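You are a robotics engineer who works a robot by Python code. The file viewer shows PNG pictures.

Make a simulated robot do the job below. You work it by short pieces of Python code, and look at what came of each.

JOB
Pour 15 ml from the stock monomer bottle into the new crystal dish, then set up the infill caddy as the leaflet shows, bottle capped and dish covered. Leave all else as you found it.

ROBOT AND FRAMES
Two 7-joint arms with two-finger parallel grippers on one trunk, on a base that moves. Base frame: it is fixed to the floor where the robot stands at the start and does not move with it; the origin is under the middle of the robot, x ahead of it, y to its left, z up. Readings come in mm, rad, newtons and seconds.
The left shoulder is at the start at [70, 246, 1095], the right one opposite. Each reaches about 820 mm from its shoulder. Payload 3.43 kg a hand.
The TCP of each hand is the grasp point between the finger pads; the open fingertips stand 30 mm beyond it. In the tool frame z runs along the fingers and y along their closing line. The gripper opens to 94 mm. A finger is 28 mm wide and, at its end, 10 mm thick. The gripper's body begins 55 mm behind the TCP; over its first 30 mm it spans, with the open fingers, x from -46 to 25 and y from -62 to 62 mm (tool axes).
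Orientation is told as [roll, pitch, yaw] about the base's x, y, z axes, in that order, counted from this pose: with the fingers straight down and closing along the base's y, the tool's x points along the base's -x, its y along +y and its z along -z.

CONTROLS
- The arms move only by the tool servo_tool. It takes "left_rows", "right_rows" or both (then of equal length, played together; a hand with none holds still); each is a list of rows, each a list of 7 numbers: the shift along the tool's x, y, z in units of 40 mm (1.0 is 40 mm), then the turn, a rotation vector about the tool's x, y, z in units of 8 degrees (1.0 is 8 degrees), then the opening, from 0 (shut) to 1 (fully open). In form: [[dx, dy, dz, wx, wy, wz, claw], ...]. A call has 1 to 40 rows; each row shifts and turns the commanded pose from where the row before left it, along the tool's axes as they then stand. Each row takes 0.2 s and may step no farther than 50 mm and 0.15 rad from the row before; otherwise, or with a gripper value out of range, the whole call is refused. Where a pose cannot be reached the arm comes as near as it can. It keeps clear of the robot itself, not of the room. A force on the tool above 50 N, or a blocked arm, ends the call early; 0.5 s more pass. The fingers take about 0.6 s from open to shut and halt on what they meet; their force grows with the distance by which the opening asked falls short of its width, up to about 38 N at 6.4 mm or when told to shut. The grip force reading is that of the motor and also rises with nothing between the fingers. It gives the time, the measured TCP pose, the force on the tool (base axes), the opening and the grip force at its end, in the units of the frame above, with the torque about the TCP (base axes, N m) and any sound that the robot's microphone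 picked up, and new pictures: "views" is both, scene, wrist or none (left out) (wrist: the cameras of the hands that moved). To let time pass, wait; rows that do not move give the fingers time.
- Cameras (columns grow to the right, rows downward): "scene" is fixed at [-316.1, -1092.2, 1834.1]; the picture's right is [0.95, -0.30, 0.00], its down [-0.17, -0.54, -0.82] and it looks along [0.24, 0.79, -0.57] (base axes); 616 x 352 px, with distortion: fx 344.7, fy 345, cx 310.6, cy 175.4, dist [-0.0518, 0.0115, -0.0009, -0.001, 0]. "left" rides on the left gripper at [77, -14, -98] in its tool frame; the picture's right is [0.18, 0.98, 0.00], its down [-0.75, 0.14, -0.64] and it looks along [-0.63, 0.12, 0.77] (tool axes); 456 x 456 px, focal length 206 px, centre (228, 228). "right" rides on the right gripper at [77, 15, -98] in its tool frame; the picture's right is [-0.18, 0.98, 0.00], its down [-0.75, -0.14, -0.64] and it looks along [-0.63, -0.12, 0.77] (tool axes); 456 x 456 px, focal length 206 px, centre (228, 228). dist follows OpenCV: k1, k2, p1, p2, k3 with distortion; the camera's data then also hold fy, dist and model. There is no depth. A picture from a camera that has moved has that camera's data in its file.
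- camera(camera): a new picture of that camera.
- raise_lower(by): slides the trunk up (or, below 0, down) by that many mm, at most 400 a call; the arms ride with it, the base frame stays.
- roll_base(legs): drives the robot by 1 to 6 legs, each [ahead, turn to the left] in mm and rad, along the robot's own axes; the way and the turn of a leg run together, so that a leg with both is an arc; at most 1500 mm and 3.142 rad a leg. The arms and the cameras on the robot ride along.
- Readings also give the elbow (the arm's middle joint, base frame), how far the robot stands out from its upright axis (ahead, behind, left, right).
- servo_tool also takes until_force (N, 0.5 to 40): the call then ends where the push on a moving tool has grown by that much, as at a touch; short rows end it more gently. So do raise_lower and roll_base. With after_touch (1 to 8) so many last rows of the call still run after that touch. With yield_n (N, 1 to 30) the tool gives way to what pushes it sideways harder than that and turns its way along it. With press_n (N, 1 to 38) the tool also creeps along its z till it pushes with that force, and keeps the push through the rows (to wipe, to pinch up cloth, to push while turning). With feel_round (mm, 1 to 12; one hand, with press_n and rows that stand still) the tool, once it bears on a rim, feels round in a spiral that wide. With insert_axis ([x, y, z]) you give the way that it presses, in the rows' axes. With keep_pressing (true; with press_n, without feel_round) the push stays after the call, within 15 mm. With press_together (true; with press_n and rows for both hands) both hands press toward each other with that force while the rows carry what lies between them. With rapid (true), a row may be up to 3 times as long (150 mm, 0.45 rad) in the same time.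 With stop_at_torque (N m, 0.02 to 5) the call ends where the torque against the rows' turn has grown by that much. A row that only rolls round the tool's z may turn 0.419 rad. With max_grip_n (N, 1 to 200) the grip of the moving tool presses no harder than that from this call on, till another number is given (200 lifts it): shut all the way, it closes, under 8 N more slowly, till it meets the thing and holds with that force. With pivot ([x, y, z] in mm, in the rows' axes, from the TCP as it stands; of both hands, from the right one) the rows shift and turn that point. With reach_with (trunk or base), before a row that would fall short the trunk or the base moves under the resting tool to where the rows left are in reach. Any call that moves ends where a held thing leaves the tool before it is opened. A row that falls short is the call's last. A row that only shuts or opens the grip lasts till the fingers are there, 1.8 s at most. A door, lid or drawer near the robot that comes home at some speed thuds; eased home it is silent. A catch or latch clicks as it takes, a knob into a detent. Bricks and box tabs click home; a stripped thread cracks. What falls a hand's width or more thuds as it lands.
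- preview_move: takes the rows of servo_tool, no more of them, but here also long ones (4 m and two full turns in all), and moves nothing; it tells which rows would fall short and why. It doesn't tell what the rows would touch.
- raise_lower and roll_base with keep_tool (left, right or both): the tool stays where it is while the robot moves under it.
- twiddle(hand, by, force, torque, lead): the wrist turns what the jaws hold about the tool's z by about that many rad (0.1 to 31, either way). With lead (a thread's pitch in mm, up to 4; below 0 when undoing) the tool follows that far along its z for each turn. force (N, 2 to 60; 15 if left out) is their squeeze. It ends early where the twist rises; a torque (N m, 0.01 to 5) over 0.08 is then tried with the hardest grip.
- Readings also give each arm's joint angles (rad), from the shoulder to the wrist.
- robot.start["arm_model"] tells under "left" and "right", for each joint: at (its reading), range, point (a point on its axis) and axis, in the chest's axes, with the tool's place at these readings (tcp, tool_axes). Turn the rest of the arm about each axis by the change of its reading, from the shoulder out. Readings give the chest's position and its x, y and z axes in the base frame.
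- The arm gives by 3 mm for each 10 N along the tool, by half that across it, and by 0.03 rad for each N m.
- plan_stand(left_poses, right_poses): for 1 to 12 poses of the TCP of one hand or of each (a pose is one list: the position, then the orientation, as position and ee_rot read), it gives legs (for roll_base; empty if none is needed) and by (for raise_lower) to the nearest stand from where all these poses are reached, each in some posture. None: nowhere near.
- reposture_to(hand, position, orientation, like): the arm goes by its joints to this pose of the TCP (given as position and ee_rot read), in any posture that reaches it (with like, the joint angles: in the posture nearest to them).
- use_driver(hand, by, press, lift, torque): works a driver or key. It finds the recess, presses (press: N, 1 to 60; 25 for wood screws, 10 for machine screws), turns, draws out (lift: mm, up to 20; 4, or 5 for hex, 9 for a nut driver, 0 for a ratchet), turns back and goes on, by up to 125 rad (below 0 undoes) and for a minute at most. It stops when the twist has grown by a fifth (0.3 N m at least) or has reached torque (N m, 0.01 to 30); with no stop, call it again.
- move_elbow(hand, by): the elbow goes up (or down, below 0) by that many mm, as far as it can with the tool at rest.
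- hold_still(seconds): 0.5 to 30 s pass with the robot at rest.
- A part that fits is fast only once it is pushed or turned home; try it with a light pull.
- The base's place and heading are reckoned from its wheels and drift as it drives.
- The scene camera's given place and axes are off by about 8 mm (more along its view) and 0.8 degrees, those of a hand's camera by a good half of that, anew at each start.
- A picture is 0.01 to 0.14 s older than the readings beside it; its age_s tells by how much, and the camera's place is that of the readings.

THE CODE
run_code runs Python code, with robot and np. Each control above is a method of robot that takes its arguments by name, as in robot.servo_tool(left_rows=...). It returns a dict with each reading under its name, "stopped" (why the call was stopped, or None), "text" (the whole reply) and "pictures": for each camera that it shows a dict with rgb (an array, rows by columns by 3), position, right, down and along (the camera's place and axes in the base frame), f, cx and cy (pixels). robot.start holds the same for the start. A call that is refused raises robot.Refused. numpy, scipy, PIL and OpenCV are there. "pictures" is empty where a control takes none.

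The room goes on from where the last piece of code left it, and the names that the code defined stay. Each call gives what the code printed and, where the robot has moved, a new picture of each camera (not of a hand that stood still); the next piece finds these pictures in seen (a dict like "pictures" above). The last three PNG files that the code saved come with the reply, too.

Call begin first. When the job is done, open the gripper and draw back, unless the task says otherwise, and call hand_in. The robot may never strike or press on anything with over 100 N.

Request:
begin()

```text
The code runs in /workdir/runs/start0.
time: 0.0
left_position: [491.6, 212.3, 1118.5]
left_ee_rot: [0.001, 0.001, 0.0]
left_wrist_force: [0.0, 0.0, 0.9]
left_moment: [0.03, -0.01, 0.03]
left_grip_width: 94.1
left_gripper_force: 0.0
left_joint angles: [2.848, 0.29, 0.354, 1.621, 0.105, -1.607, 0.841]
left_elbow: [177.9, 316.0, 1356.0]
right_position: [388.2, -168.7, 1094.9]
right_ee_rot: [0.003, -0.001, 0.002]
right_wrist_force: [0.0, 0.3, 0.0]
right_moment: [0.02, 0.02, 0.0]
right_grip_width: 94.2
right_gripper_force: 0.1
right_joint angles: [2.85, 0.677, 0.747, 2.039, -0.188, -1.688, 1.382]
right_elbow: [160.3, -411.5, 1315.3]
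trunk travel left (down, up): [-675.0, 165.0]
robot x, y, heading: [-1.1, -2.7, -0.002]
stands out: [553.0, 272.0, 388.0, 489.0]
chest position: [0.2, -0.5, 1095.0]
chest axes: [[1.0, 0.0, -0.0001], [0.0, 1.0, 0.0], [0.0001, 0.0, 1.0]]
at 0 s; pictures: scene, right, left
```

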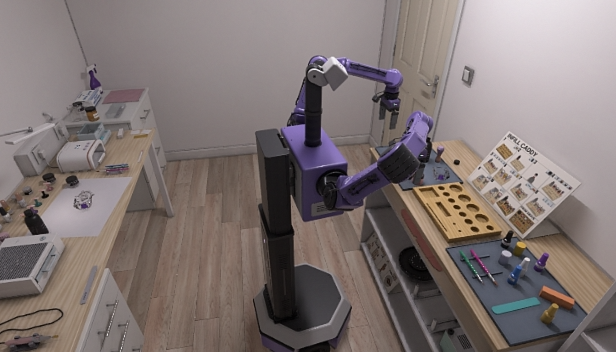

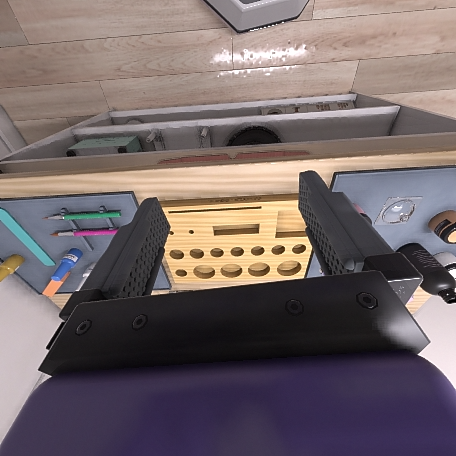

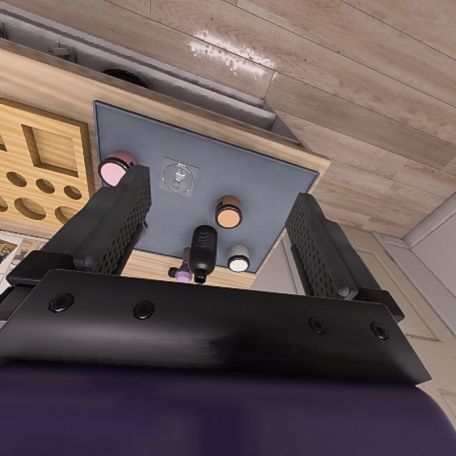

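```python
from PIL import Image
import cv2, json
s=robot.start
for k,v in s.items():
    if k not in('pictures','text'): print(k,v)
for k,p in s['pictures'].items():
    print(k,{a:b for a,b in p.items() if a!='rgb'})
def up(rgb,box=None,sc=3,name='a.png'):
    im=Image.fromarray(rgb)
    if box: im=im.crop(box)
    im=im.resize((int(im.width*sc),int(im.height*sc)),Image.LANCZOS); im.save(name)
up(s['pictures']['scene']['rgb'],(350,100,616,352),4,'a.png')
up(s['pictures']['scene']['rgb'],(0,50,200,352),4,'b.png')
```

```text
stopped None
time 0.0
left_position [491.6, 212.3, 1118.5]
left_ee_rot [0.001, 0.001, 0.0]
left_wrist_force [0.0, 0.0, 0.9]
left_moment [0.03, -0.01, 0.03]
left_grip_width 94.1
left_gripper_force 0.0
left_joint angles [2.848, 0.29, 0.354, 1.621, 0.105, -1.607, 0.841]
left_elbow [177.9, 316.0, 1356.0]
right_position [388.2, -168.7, 1094.9]
right_ee_rot [0.003, -0.001, 0.002]
right_wrist_force [0.0, 0.3, 0.0]
right_moment [0.02, 0.02, 0.0]
right_grip_width 94.2
right_gripper_force 0.1
right_joint angles [2.85, 0.677, 0.747, 2.039, -0.188, -1.688, 1.382]
right_elbow [160.3, -411.5, 1315.3]
trunk travel left (down, up) [-675.0, 165.0]
robot x, y, heading [-1.1, -2.7, -0.002]
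stands out [553.0, 272.0, 388.0, 489.0]
chest position [0.2, -0.5, 1095.0]
chest axes [[1.0, 0.0, -0.0001], [0.0, 1.0, 0.0], [0.0001, 0.0, 1.0]]
arm_model {'left': {'at': [2.84873, 0.28955, 0.35378, 1.62124, 0.10455, -1.6078, 0.8416], 'range': [[-1.15192, 2.96706], [-0.40143, 2.56563], [-2.56563, 2.56563], [0.03491, 2.51327], [-2.86234, 2.86234], [-2.86234, 2.86234], [-3.00197, 3.00197]], 'point': [[69.9, 177.1, 0.1], [69.9, 246.3, 0.1], [93.9, 271.1, 79.8], [177.5, 319.1, 260.5], [284.6, 290.1, 263.7], [491.9, 211.4, 213.2], [492.0, 211.4, 158.2]], 'axis': [[0.0, -1.0, 0.0], [-0.9574, 0.0, 0.2887], [-0.2766, -0.2855, -0.9176], [0.2543, 0.899, -0.3564], [-0.9116, 0.3459, 0.2221], [-0.6458, -0.577, 0.5], [-0.0003, 0.0001, 1.0]], 'slides': [False, False, False, False, False, False, False], 'tcp': [492.0, 211.4, 23.2], 'tool_axes': [[-1.0, -0.0001, -0.0003], [-0.0001, 1.0, -0.0001], [0.0003, -0.0001, -1.0]]}, 'right': {'at': [2.84977, 0.67789, 0.74735, 2.03889, -0.1878, -1.68843, 1.38265], 'range': [[-1.15192, 2.96706], [-0.40143, 2.56563], [-2.56563, 2.56563], [0.03491, 2.51327], [-2.86234, 2.86234], [-2.86234, 2.86234], [-3.00197, 3.00197]], 'point': [[69.9, -177.1, 0.1], [69.9, -246.3, 0.1], [89.3, -300.7, 64.9], [159.2, -412.1, 221.9], [244.2, -340.8, 227.1], [388.6, -169.0, 190.6], [388.7, -168.9, 135.6]], 'axis': [[0.0, -1.0, 0.0], [0.9578, 0.0, -0.2875], [0.224, -0.6271, 0.7461], [-0.5187, 0.5714, 0.636], [0.6352, 0.7554, -0.1606], [0.8515, -0.1601, -0.4993], [0.0013, 0.0011, -1.0]], 'slides': [False, False, False, False, False, False, False], 'tcp': [388.9, -168.8, 0.6], 'tool_axes': [[-1.0, -0.0016, -0.0013], [-0.0016, 1.0, 0.0011], [0.0013, 0.0011, -1.0]]}}
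scene {'position': array([ -316.1, -1092.2,  1834.1]), 'right': array([ 0.9549, -0.297 ,  0.    ]), 'down': array([-0.1685, -0.5417, -0.8235]), 'along': array([ 0.2446,  0.7863, -0.5673]), 'f': 344.7, 'cx': 310.6, 'cy': 175.4, 'fy': 345.0, 'dist': array([-0.0518,  0.0115, -0.0009, -0.001 ,  0.    ]), 'model': 'radial', 'age_s': 0.107}
right {'position': array([ 311.4, -153.6, 1193.2]), 'right': array([0.1819, 0.9833, 0.0012]), 'down': array([ 0.7528, -0.1401,  0.6432]), 'along': array([ 0.6326, -0.1161, -0.7657]), 'f': 205.6, 'cx': 228.0, 'cy': 228.0, 'age_s': 0.097}
left {'position': array([ 414.6,  196.7, 1215.7]), 'right': array([-1.845e-01,  9.828e-01, -4.000e-04]), 'down': array([0.754 , 0.1418, 0.6415]), 'along': array([ 0.6305,  0.118 , -0.7672]), 'f': 205.6, 'cx': 228.0, 'cy': 228.0, 'age_s': 0.114}
at 0 s; pictures: a.png, b.png
```

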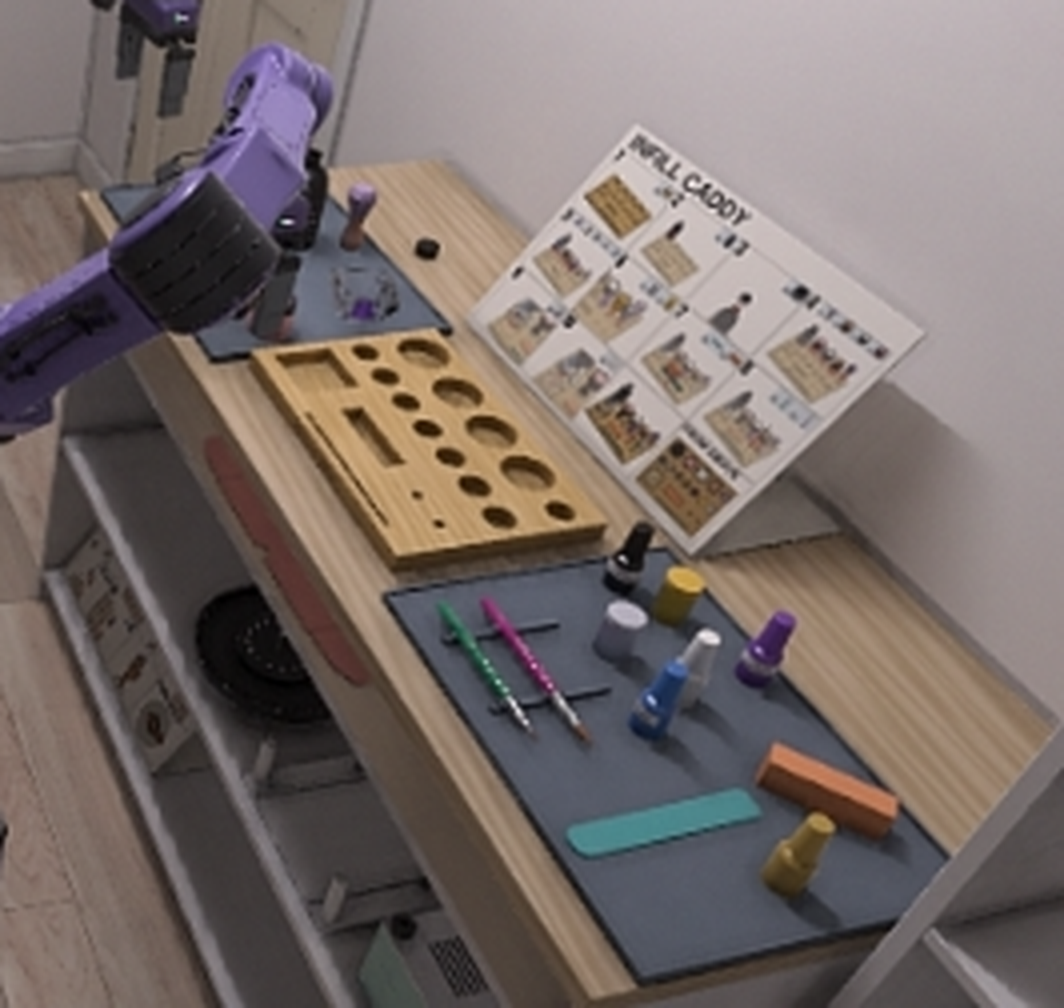

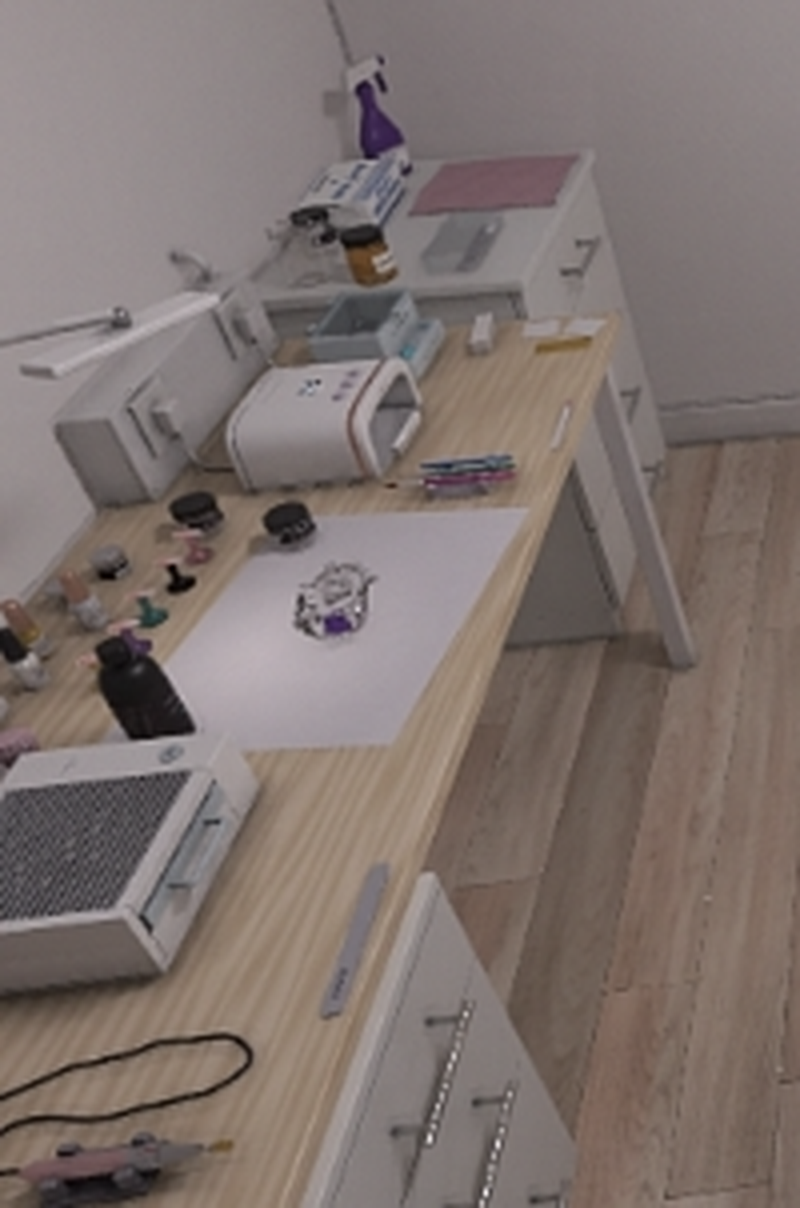

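```python
from scipy.spatial.transform import Rotation as Ro
np.set_printoptions(precision=3,suppress=True,linewidth=160)
R0=np.diag([-1.,1,-1])
def rpy2R(r): return Ro.from_euler('xyz',r).as_matrix()@R0
def R2rpy(R): return Ro.from_matrix(R@R0.T).as_euler('xyz')
def camM(p): return np.array([p['right'],p['down'],p['along']],float)
def ray(p,u,v):
    fy=p.get('fy',p['f'])
    if 'dist' in p and p['dist'] is not None:
        K=np.array([[p['f'],0,p['cx']],[0,fy,p['cy']],[0,0,1.]])
        x,y=cv2.undistortPoints(np.array([[[u,v]]],float),K,np.array(p['dist'],float))[0,0]
    else: x,y=(u-p['cx'])/p['f'],(v-p['cy'])/fy
    d=camM(p).T@np.array([x,y,1.]); return np.array(p['position'],float),d/np.linalg.norm(d)
def proj(p,P):
    P=np.atleast_2d(np.array(P,float)); c=(P-p['position'])@camM(p).T
    fy=p.get('fy',p['f'])
    if 'dist' in p and p['dist'] is not None:
        K=np.array([[p['f'],0,p['cx']],[0,fy,p['cy']],[0,0,1.]])
        return cv2.projectPoints(c,np.zeros(3),np.zeros(3),K,np.array(p['dist'],float))[0][:,0]
    return np.c_[c[:,0]/c[:,2]*p['f']+p['cx'],c[:,1]/c[:,2]*fy+p['cy']]
def onz(p,u,v,z):
    o,d=ray(p,u,v); return o+d*(z-o[2])/d[2]
def tri(obs):
    A=np.zeros((3,3));b=np.zeros(3);rs=[]
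    for p,u,v in obs:
        o,d=ray(p,u,v);M=np.eye(3)-np.outer(d,d);A+=M;b+=M@o;rs.append((o,M))
    X=np.linalg.solve(A,b); return X,np.array([np.linalg.norm(M@(X-o)) for o,M in rs])
S0=s['pictures']
sc=S0['scene'];r0=S0['right'];l0=S0['left']
up(r0['rgb'],(0,130,456,330),3,'a.png')
up(l0['rgb'],(0,60,350,300),3,'b.png')
# caddy's near left corner
print(tri([(sc,350+250/4,100+352/4),(l0,85,122)]))
print(tri([(sc,350+393/4,100+557/4),(r0,161,200)]))
```

```text
(array([527.247,  -1.133, 873.124]), array([2.843, 2.843]))
(array([ 500.822, -321.564,  849.705]), array([0.011, 0.011]))
at 0 s; pictures: a.png, b.png
```

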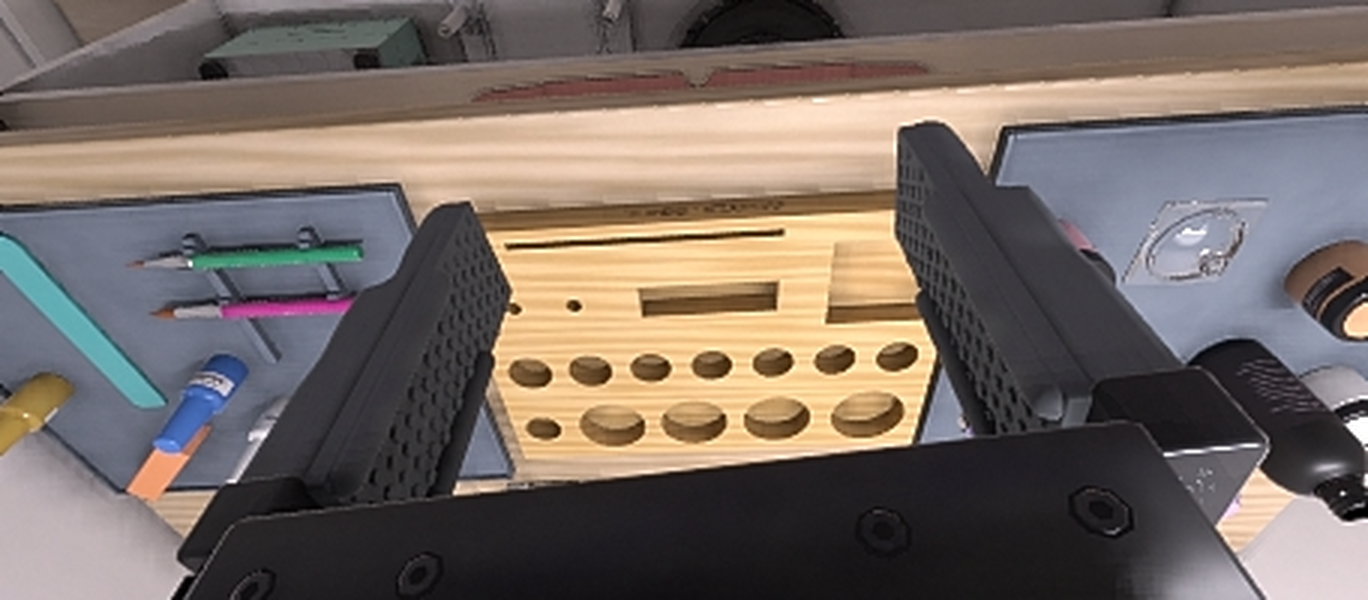

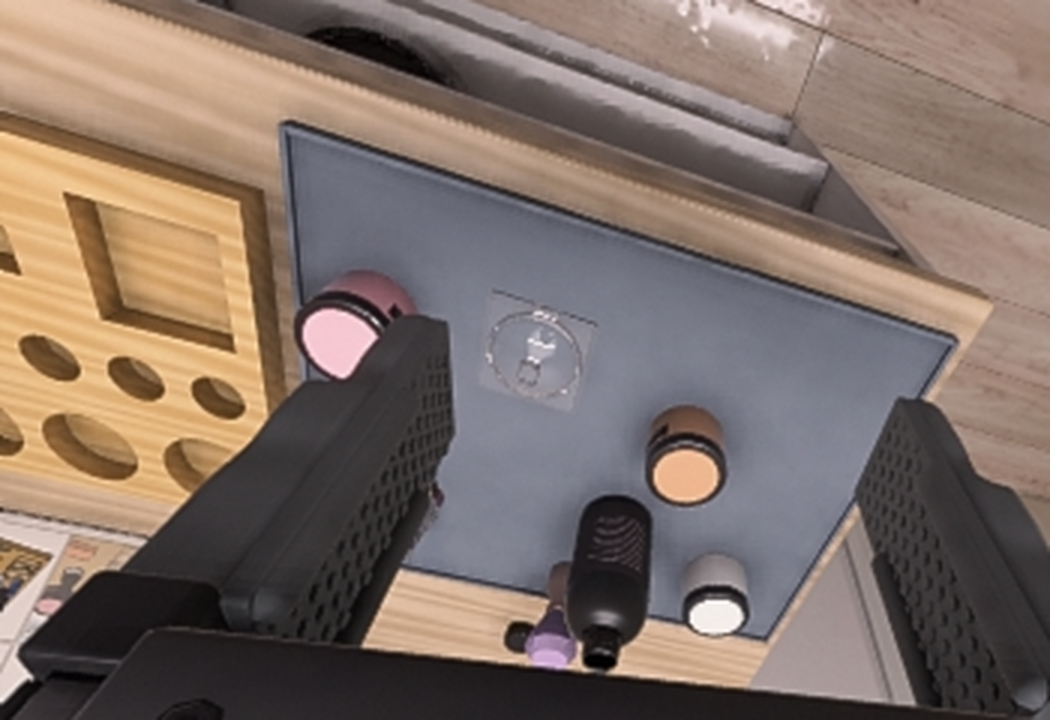

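```python
def S4(x,y): return (350+x/4,100+y/4)
for n,(x,y) in dict(bl=(468,318),br=(692,555),matc=(386,595),matc2=(640,980),matc3=(950,855),tablefar=(442,160),wallr=(1040,715)).items():
    print(n,onz(sc,*S4(x,y),845))
# leaflet top corners: assume same y as bottom
for n,(x,y),yy in [('tl',(636,125),None),('tr',(927,330),None)]:
    o,d=ray(sc,*S4(x,y))
    for z in (1000,1050,1100): print(n,o+d*(z-o[2])/d[2])
ST={'last':s}
CL={'left':1.0,'right':1.0}
def upd(r):
    ST['last']=r
    return r
def pose(h):
    r=ST['last']; return np.array(r[h+'_position'],float),rpy2R(r[h+'_ee_rot'])
print(robot.camera(camera='right').keys())
```

```text
bl [850.535   9.897 845.   ]
br [ 799.889 -411.325  845.   ]
matc [ 466.797 -359.943  845.   ]
matc2 [ 415.948 -756.42   845.   ]
matc3 [ 739.829 -754.429  845.   ]
tablefar [1083.384  368.289  845.   ]
wallr [ 951.041 -675.392  845.   ]
tl [1182.     144.721 1000.   ]
tl [1092.197   70.574 1050.   ]
tl [1002.394   -3.573 1100.   ]
tr [1132.707 -332.342 1000.   ]
tr [1045.858 -377.892 1050.   ]
tr [ 959.01  -423.441 1100.   ]
dict_keys(['stopped', 'text', 'taken', 'pictures'])
at 0 s; pictures: none, as the robot has not moved
```

```python
D8=np.radians(8)
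def mkrows(p0,Ra,wps,claw,step=30.,astep=0.12,pad=0,n=None):
    rows=[];p=np.array(p0,float);R=Ra
    for wp in wps:
        p1=np.array(wp[0],float);R1=wp[1] if wp[1] is not None else R
        rv=Ro.from_matrix(R.T@R1).as_rotvec()
        k=n or max(1,int(np.ceil(max(np.linalg.norm(p1-p)/step,np.linalg.norm(rv)/astep))))
        dp=(p1-p)/k;dR=Ro.from_rotvec(rv/k).as_matrix()
        for i in range(k):
            rows.append(list(R.T@dp/40)+list(rv/k/D8)+[claw]);R=R@dR
        p=p1;R=R1
    rows+=[[0,0,0,0,0,0,claw]]*pad
    return [[float(x) for x in r] for r in rows]
def rep(r,h):
    print(f"t={r['time']:.1f} {h} p={np.array(r[h+'_position'])} rpy={np.degrees(r[h+'_ee_rot']).round(1)} F={r[h+'_wrist_force']} M={r[h+'_moment']} w={r[h+'_grip_width']} g={r[h+'_gripper_force']}", ('STOP: '+str(r['stopped'])) if r['stopped'] else '', *[f'{k}={v}' for k,v in r.items() if 'sound' in k or 'heard' in k])
def path(h,wps,claw=None,step=30.,astep=0.12,pad=0,quiet=False,**kw):
    if claw is not None: CL[h]=claw
    p,R=pose(h); rows=mkrows(p,R,wps,CL[h],step,astep,pad)
    while rows:
        r=upd(robot.servo_tool(**{h+'_rows':rows[:40]},**kw)); rows=rows[40:]
        if r['stopped']: break
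    if not quiet or r['stopped']: rep(r,h)
    return r
def go(h,p,R=None,**kw): return path(h,[(p,R)],**kw)
def prev(h,wps,step=45,astep=.14):
    p,R=pose(h); rows=mkrows(p,R,wps,CL[h],step,astep)
    if len(rows)>40: rows=mkrows(p,R,wps,CL[h],120,.3)
    r=robot.preview_move(**{h+'_rows':rows}); print(r['text']); return r
def RD(r=0,p=0,y=0): return rpy2R(np.radians([r,p,y]))
def cam(h): return robot.camera(camera=h)['pictures'][h]
prev('right',[([620,-190,1130],RD(0,-55,-7))])
print(RD(0,-55,-7))
```

```text
every row is in reach
[[-0.569  0.122  0.813]
 [ 0.07   0.993 -0.1  ]
 [-0.819 -0.    -0.574]]
at 0 s; pictures: scene
```

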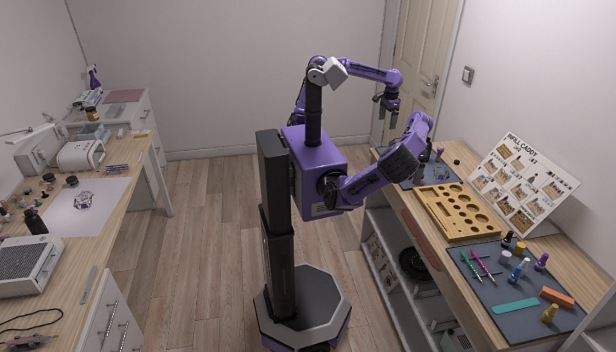

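```python
r=go('right',[680,-190,1150],RD(0,-60,-7))
A1=cam('right')
up(A1['rgb'][::-1,::-1].copy(),None,2.5,'a.png')
```

```text
t=2.6 right p=[ 680.5 -191.4 1151.5] rpy=[ -0.5 -59.9  -6.4] F=[0.3, 0.0, -0.3] M=[-0.02, -0.01, 0.04] w=94.2 g=0.0
at 3 s; pictures: scene, right, a.png
```

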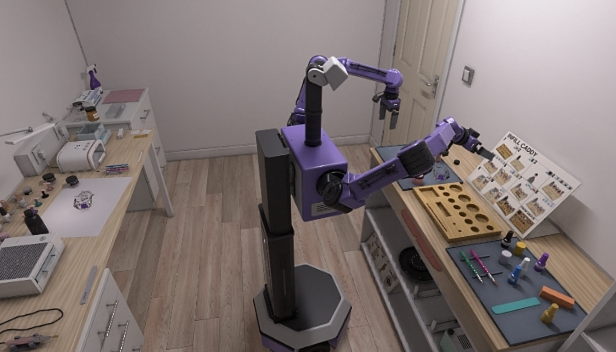

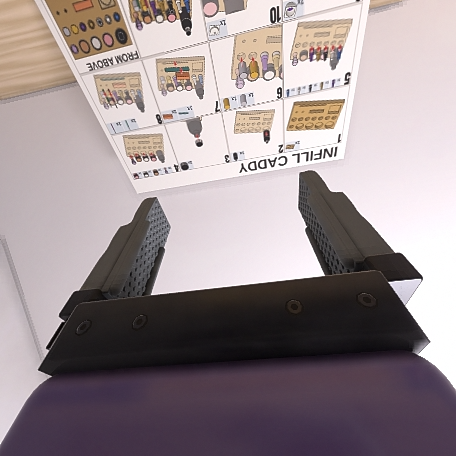

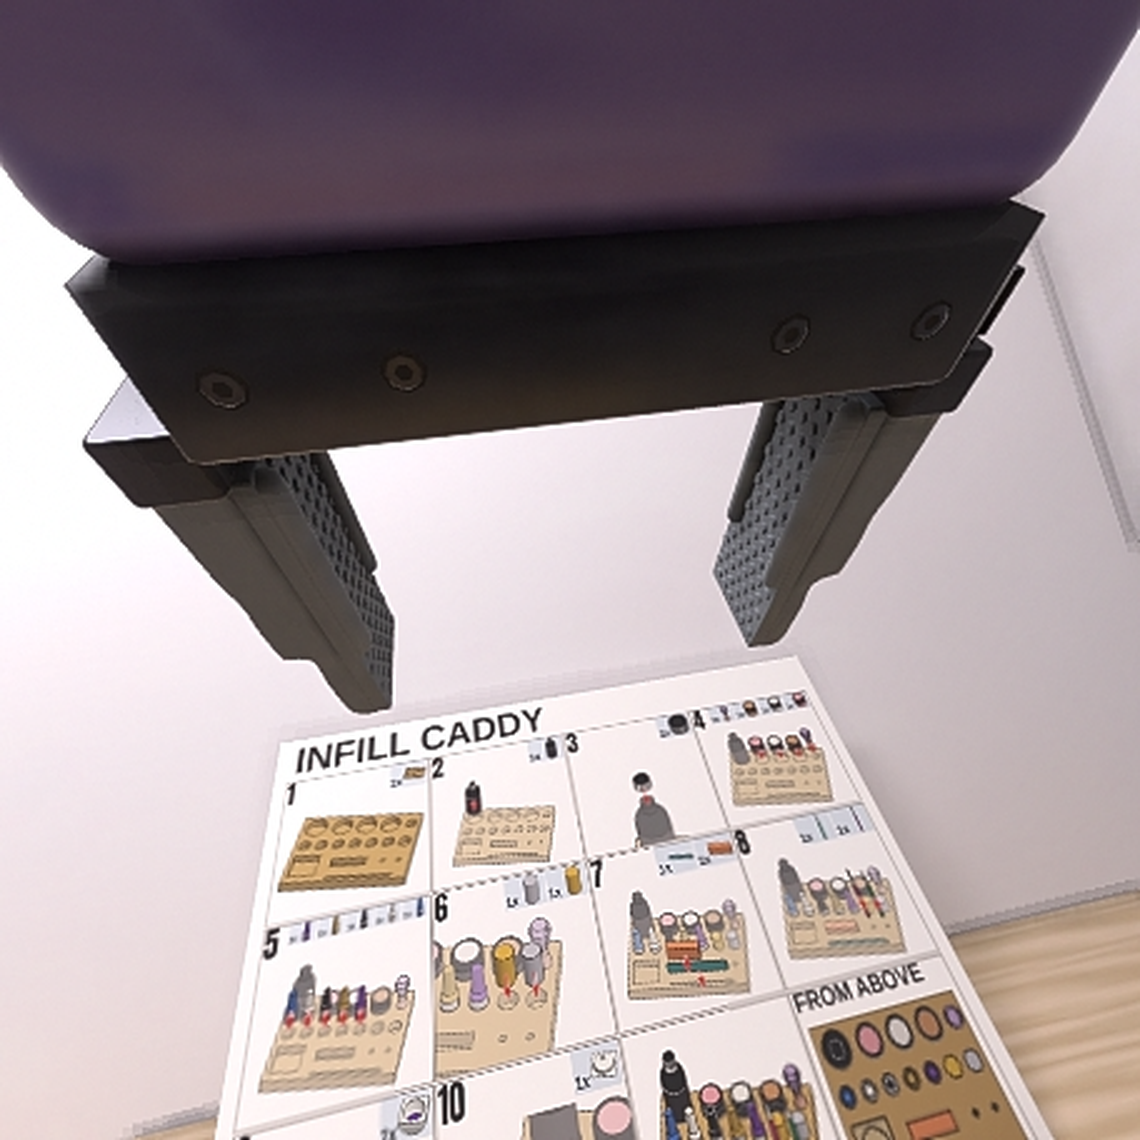

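```python
TL,e1=tri([(sc,*S4(636,125)),(A1,455-279/2.5,455-742/2.5)])
TR,e2=tri([(sc,*S4(927,330)),(A1,455-797/2.5,455-655/2.5)])
print(TL,e1,TR,e2)
r=go('right',[740,-205,1090],RD(0,-45,-7))
A2=cam('right')
up(A2['rgb'][::-1,::-1].copy(),None,2.5,'a.png')
```

```text
[ 979.886  -27.796 1107.991] [7.081 7.081] [ 942.943 -432.522 1105.345] [3.663 3.663]
t=3.9 right p=[ 740.3 -204.  1089.8] rpy=[  0.5 -45.1  -7.5] F=[0.3, -0.2, 0.4] M=[0.02, -0.01, -0.02] w=94.2 g=0.0
at 4 s; pictures: scene, right, a.png
```

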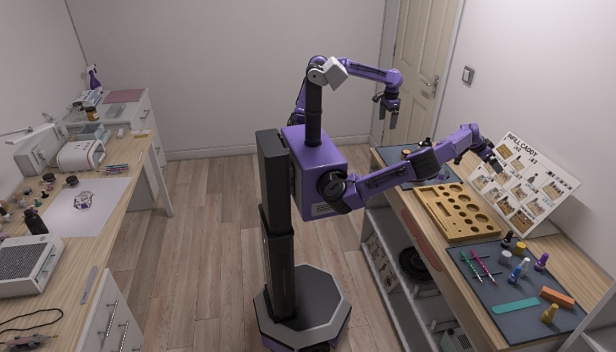

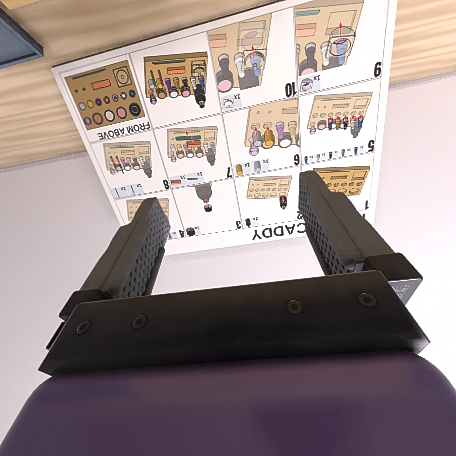

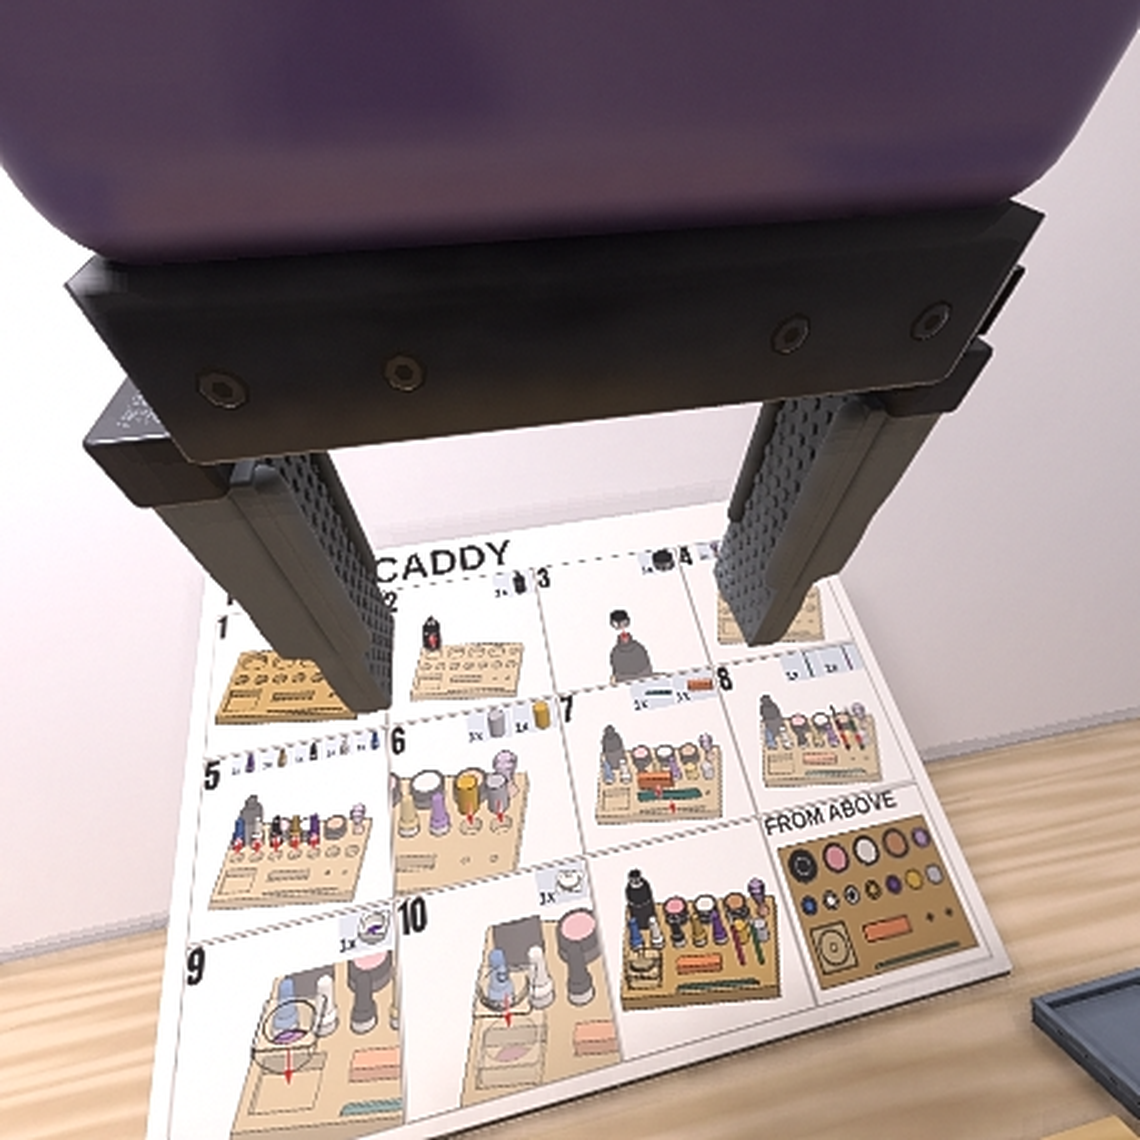

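```python
def F25(x,y): return (455.5-(x+.5)/2.5+0,455.5-(y+.5)/2.5+0)
pts=[((641,778),(619,617)),((678,722),(662,559)),((837,1047),(803,864)),((953,1018),(921,838)),((720,848),(700,685)),((573,878),(541,714)),((272,943),(212,775)),((450,1103),(413,917)),((669,1055),(634,876))]
PP=[]
for a,b in pts:
    X,e=tri([(A1,*F25(*a)),(A2,*F25(*b))]);PP.append(X);print(X,e)
PP=np.array(PP);c=PP.mean(0);n=np.linalg.svd(PP-c)[2][2];n*=np.sign(n[2]);print(c,n,(PP-c)@n)
def onpl(p,u,v,c,n):
    o,d=ray(p,u,v);return o+d*((c-o)@n)/(d@n)
print(onpl(A2,*F25(1010,973),c,n),onpl(A1,*F25(279,742),c,n),onpl(A1,*F25(797,655),c,n))
LC,LN=c,n
```

```text
[ 955.771 -288.168 1031.524] [1.116 1.116]
[ 952.189 -324.333 1067.173] [0.779 0.779]
[ 827.446 -324.272  918.983] [0.037 0.037]
[ 818.727 -388.027  918.945] [0.025 0.025]
[ 879.616 -305.923 1000.708] [0.713 0.713]
[1010.779 -233.148  953.923] [0.049 0.049]
[944.842 -32.195 988.013] [0.395 0.395]
[ 893.075 -131.25   907.095] [1.197 1.197]
[ 816.247 -233.407  949.559] [0.035 0.035]
[ 899.855 -251.192  970.658] [-0.593  0.187  0.783] [  7.623  30.907 -11.234 -18.022  25.298 -75.481  27.896 -23.34   36.354]
[ 765.733 -370.678  897.711] [1144.588   17.942 1091.562] [ 998.2   -473.708 1098.199]
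at 4 s; pictures: none, as the robot has not moved
```

```python
print(tri([(sc,*S4(692,555)),(A2,*F25(1010,973))]))
r=go('right',[735,-330,1070],RD(0,-50,-7))
A3=cam('right')
up(A3['rgb'][::-1,::-1].copy(),None,2.5,'a.png')
```

```text
(array([ 797.102, -414.271,  850.117]), array([2.022, 2.022]))
t=5.5 right p=[ 734.8 -328.  1068.9] rpy=[ -0.5 -50.1  -6.7] F=[0.3, 1.1, 0.5] M=[0.01, 0.03, -0.02] w=94.2 g=0.0
at 6 s; pictures: scene, right, a.png
```

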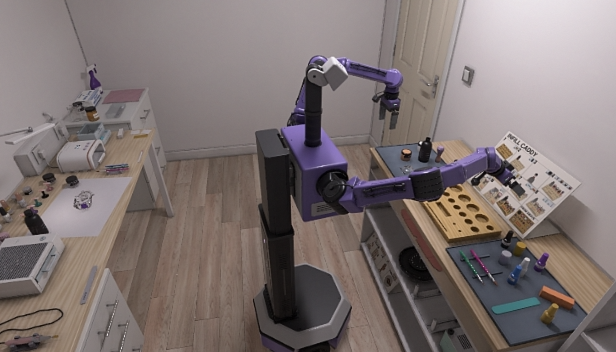

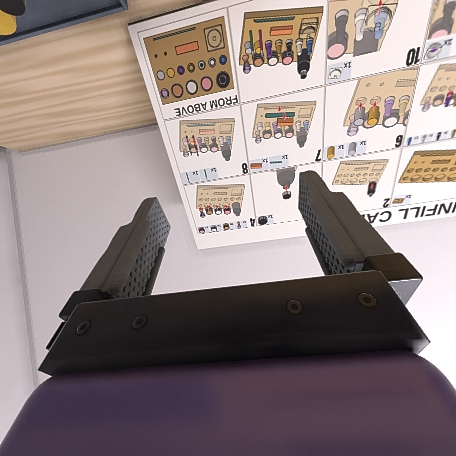

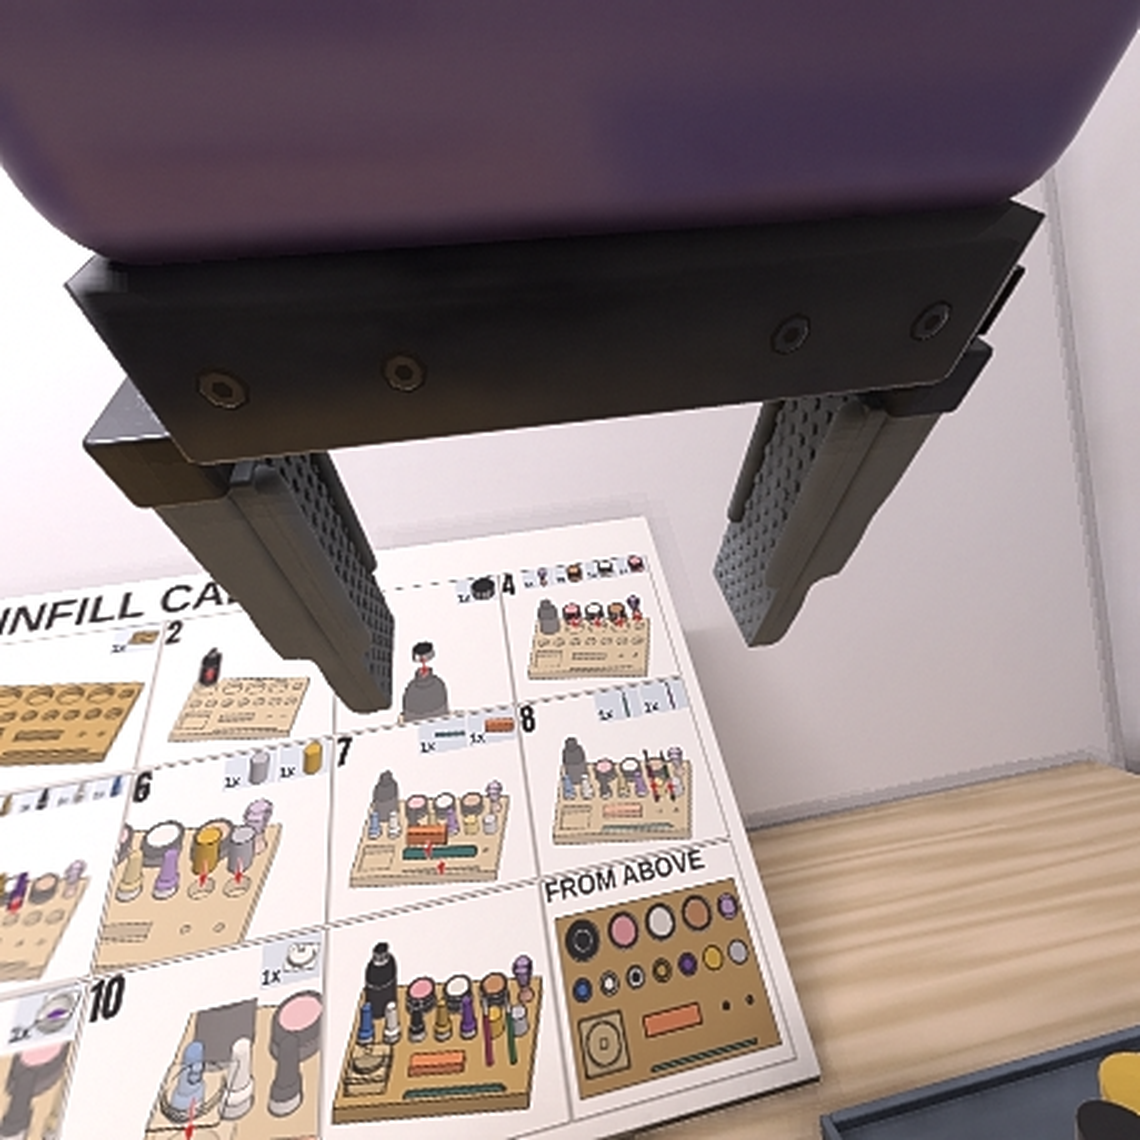

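```python
pts=[((619,617),(423,650)),((662,559),(483,587)),((803,864),(581,941)),((921,838),(727,905)),((700,685),(499,724)),((541,714),(314,757)),((413,917),(106,998)),((634,876),(380,949)),((1010,973),(820,1079)),((431,630),(210,665))]
PP=[]
for a,b in pts:
    X,e=tri([(A2,*F25(*a)),(A3,*F25(*b))]);PP.append(X);print(X,e)
PP=np.array(PP);c=PP.mean(0);n=np.linalg.svd(PP-c)[2][2];n*=np.sign(n[2]);print(c,n,(PP-c)@n)
LC,LN=c,n
LU=np.cross([0,0,1],LN);LU/=np.linalg.norm(LU);LV=np.cross(LU,LN)
print(LU,LV)
LO=onpl(A1,*F25(279,742),c,n);print(LO,onpl(A3,*F25(645,516),c,n),onpl(A3,*F25(820,1079),c,n))
def rect(p,O,U,V,u0,u1,v0,v1,sc=4,name=None):
    us=np.arange(u0,u1,1/sc);vs=np.arange(v0,v1,1/sc)
    uu,vv=np.meshgrid(us,vs);P=np.array(O)+uu[...,None]*np.array(U)+vv[...,None]*np.array(V)
    q=proj(p,P.reshape(-1,3)).reshape(uu.shape+(2,)).astype(np.float32)
    im=cv2.remap(p['rgb'],q[...,0],q[...,1],cv2.INTER_CUBIC)
    if name: Image.fromarray(im).save(name)
    return im
_=rect(A2,LO,LU,LV,-10,440,-10,320,3,'a.png')
```

```text
[ 935.596 -282.16  1034.432] [0.929 0.929]
[ 949.385 -323.653 1066.426] [0.666 0.666]
[ 846.915 -338.51   900.341] [1.051 1.051]
[ 839.174 -409.954  899.897] [0.071 0.071]
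[ 904.253 -318.721  989.695] [0.396 0.396]
[ 918.756 -219.203  988.585] [0.664 0.664]
[ 883.271 -133.215  912.646] [0.231 0.231]
[ 867.241 -248.668  909.334] [0.156 0.156]
[ 807.458 -426.667  838.738] [0.112 0.112]
[ 953.935 -162.494 1044.398] [1.416 1.416]
[ 890.598 -286.324  958.449] [-0.861  0.106  0.498] [-0.485 -0.845  3.144  1.995  0.35  -2.111 -0.213 -0.33  -2.911  1.404]
[-0.123 -0.992  0.   ] [-0.494  0.061 -0.867]
[1005.699  -24.533 1101.663] [ 952.751 -443.005 1099.438] [ 805.496 -425.41   840.925]
at 6 s; pictures: a.png
```

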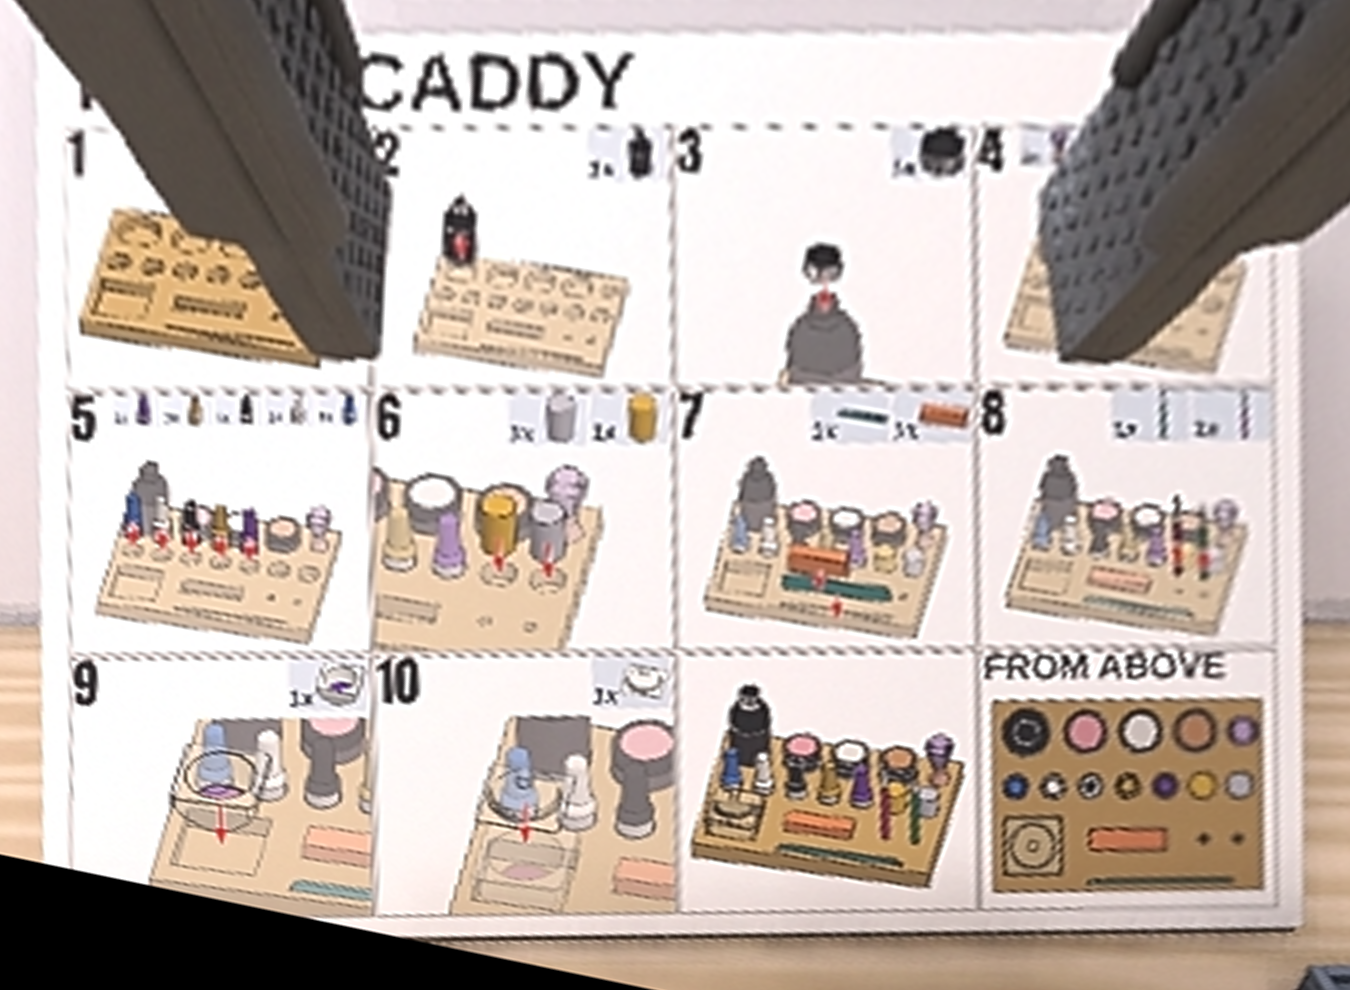

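```python
def lp(u,v,d): return LO+u*LU+v*LV+d*LN
RL=RD(0,-60,-7)
for w in [lp(350,100,70),lp(350,20,90),lp(270,180,65),lp(50,100,70)]:
    print(w); prev('right',[(w,RL)])
```

```text
[ 853.17  -358.36  1049.756]
every row is in reach
[ 875.461 -361.112 1129.1  ]
right hand would fall short: row 3, 4 (row 3: the arm is stretched; short by 3.0 mm and 0.0 rad; no clear posture reaches the last pose from here; it does with the base 100.0 mm ahead and 0.0 to the left; with reach_with the robot looks for a place from which the rows are in reach)
[ 827.767 -274.617  977.875]
every row is in reach
[ 889.926  -60.62  1049.756]
right hand would fall short: row 5, 6, 7 (row 5: the arm is stretched; short by 10.0 mm and 0.0 rad; no clear posture reaches the last pose from here; it does with the base 200.0 mm ahead and 0.0 to the left; with reach_with the robot looks for a place from which the rows are in reach)
at 6 s; pictures: scene
```

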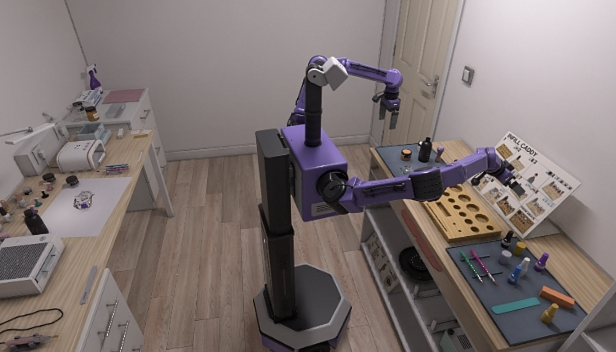

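```python
go('right',lp(350,20,100),RL);B1=cam('right')
go('right',lp(350,100,70),RL);B2=cam('right')
go('right',lp(275,165,70),RL);B3=cam('right')
rect(B1,LO,LU,LV,300,420,25,125,8,'a.png')
rect(B2,LO,LU,LV,200,420,110,210,6,'b.png')
_=rect(B3,LO,LU,LV,200,420,195,300,6,'c.png')
```

```text
t=7.5 right p=[ 836.1 -353.7 1120.4] rpy=[  0.4 -57.8  -7.2] F=[-0.4, 0.5, 0.6] M=[0.01, 0.03, 0.04] w=94.2 g=0.0 
t=8.4 right p=[ 845.7 -356.6 1081.1] rpy=[ -0.1 -59.   -7.1] F=[-0.1, 1.1, -1.1] M=[-0.03, -0.01, 0.01] w=94.2 g=0.1 
t=10.0 right p=[ 831.  -281.5  993.1] rpy=[ -0.2 -59.8  -6.6] F=[0.0, -0.7, 0.0] M=[0.01, -0.01, -0.02] w=94.2 g=0.1
at 10 s; pictures: scene, right, a.png, b.png, c.png
```

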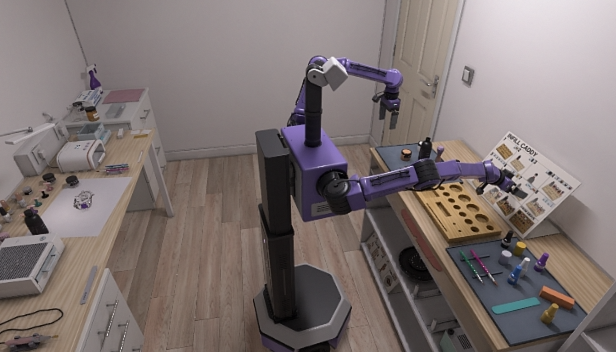

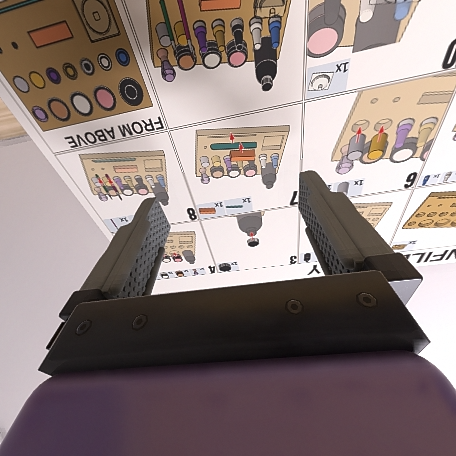

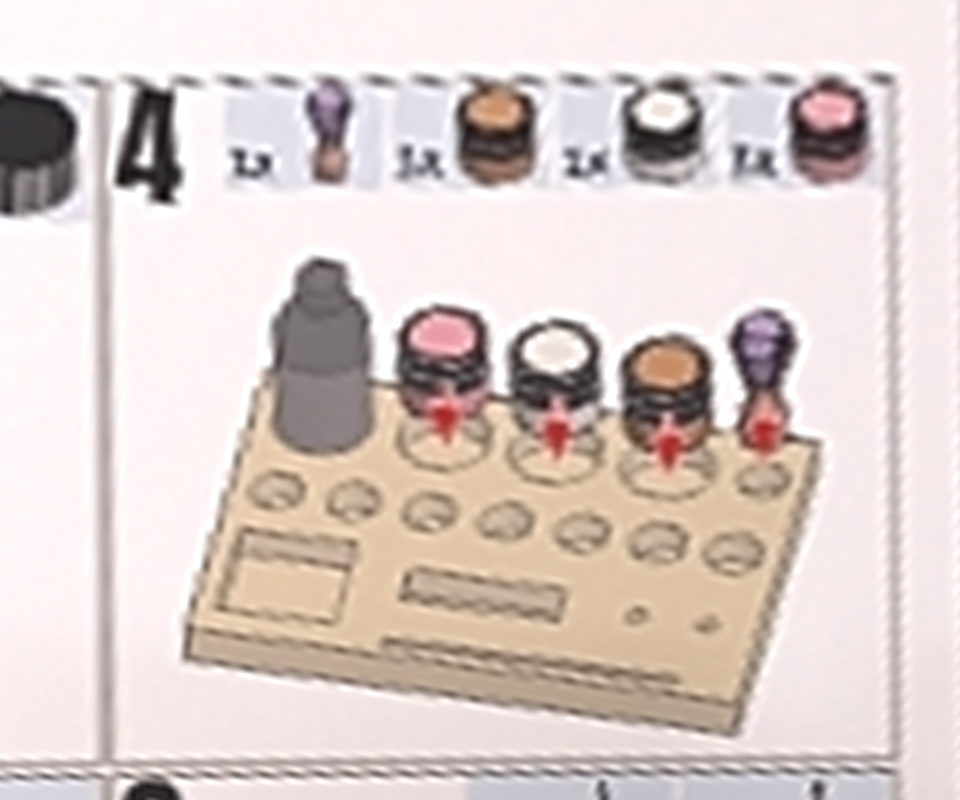

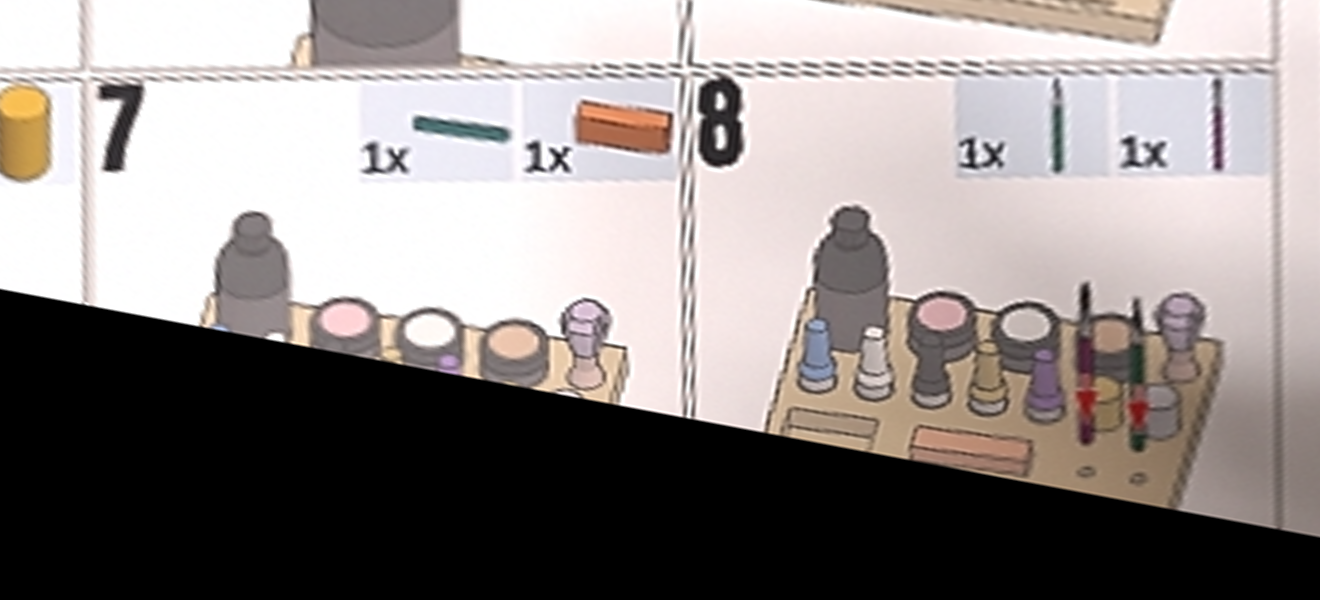

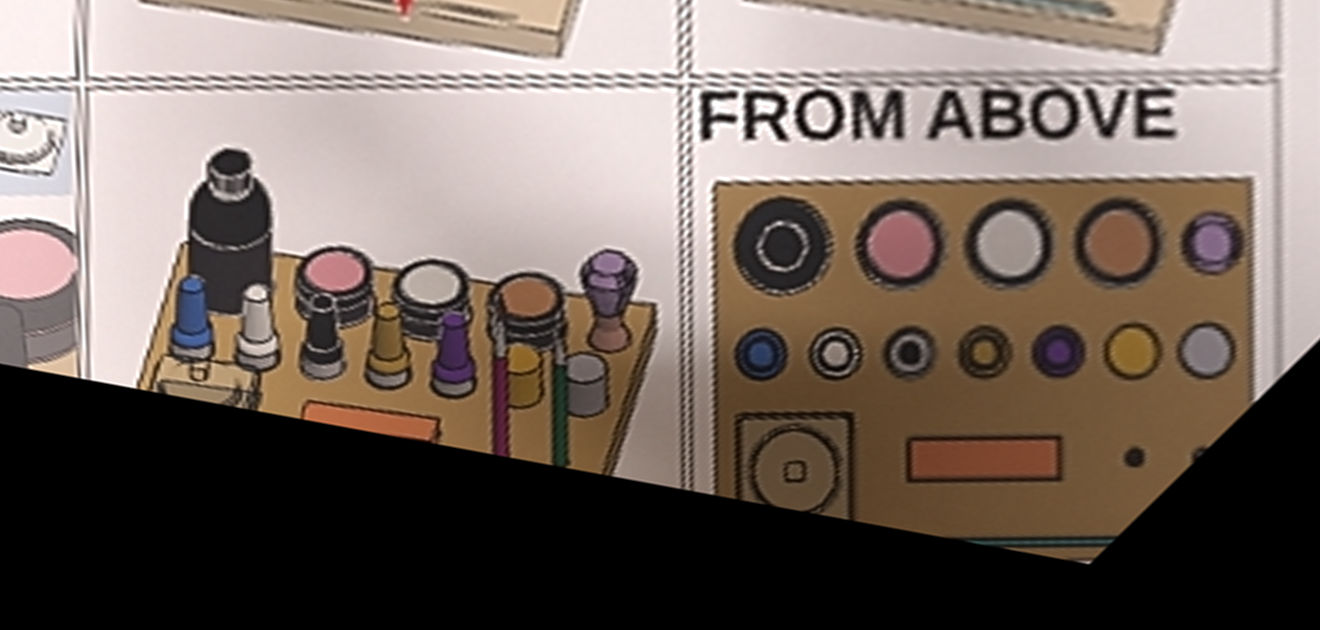

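```python
go('right',lp(140,150,100),RD(0,-52,5));B4=cam('right')
rect(B4,LO,LU,LV,0,220,110,300,5,'a.png')
go('right',lp(140,40,130),RD(0,-55,5));B5=cam('right')
rect(B5,LO,LU,LV,0,320,20,210,4,'b.png')
r=go('right',[560,-250,1100],RD(0,0,-7))
```

```text
t=11.7 right p=[ 829.4 -143.2 1020.4] rpy=[ -0.1 -52.3   5. ] F=[0.1, -0.4, -0.2] M=[0.02, -0.01, 0.01] w=94.2 g=0.1 
t=12.6 right p=[ 837.7 -145.5 1060.4] rpy=[  0.1 -53.2   5. ] F=[0.5, 0.5, 0.0] M=[0.02, 0.0, 0.03] w=94.2 g=0.1 
t=15.4 right p=[ 558.3 -247.8 1101.9] rpy=[-0.1 -0.1 -7.3] F=[-0.5, -0.5, -0.4] M=[-0.04, -0.02, 0.01] w=94.2 g=0.1
at 15 s; pictures: scene, right, a.png, b.png
```

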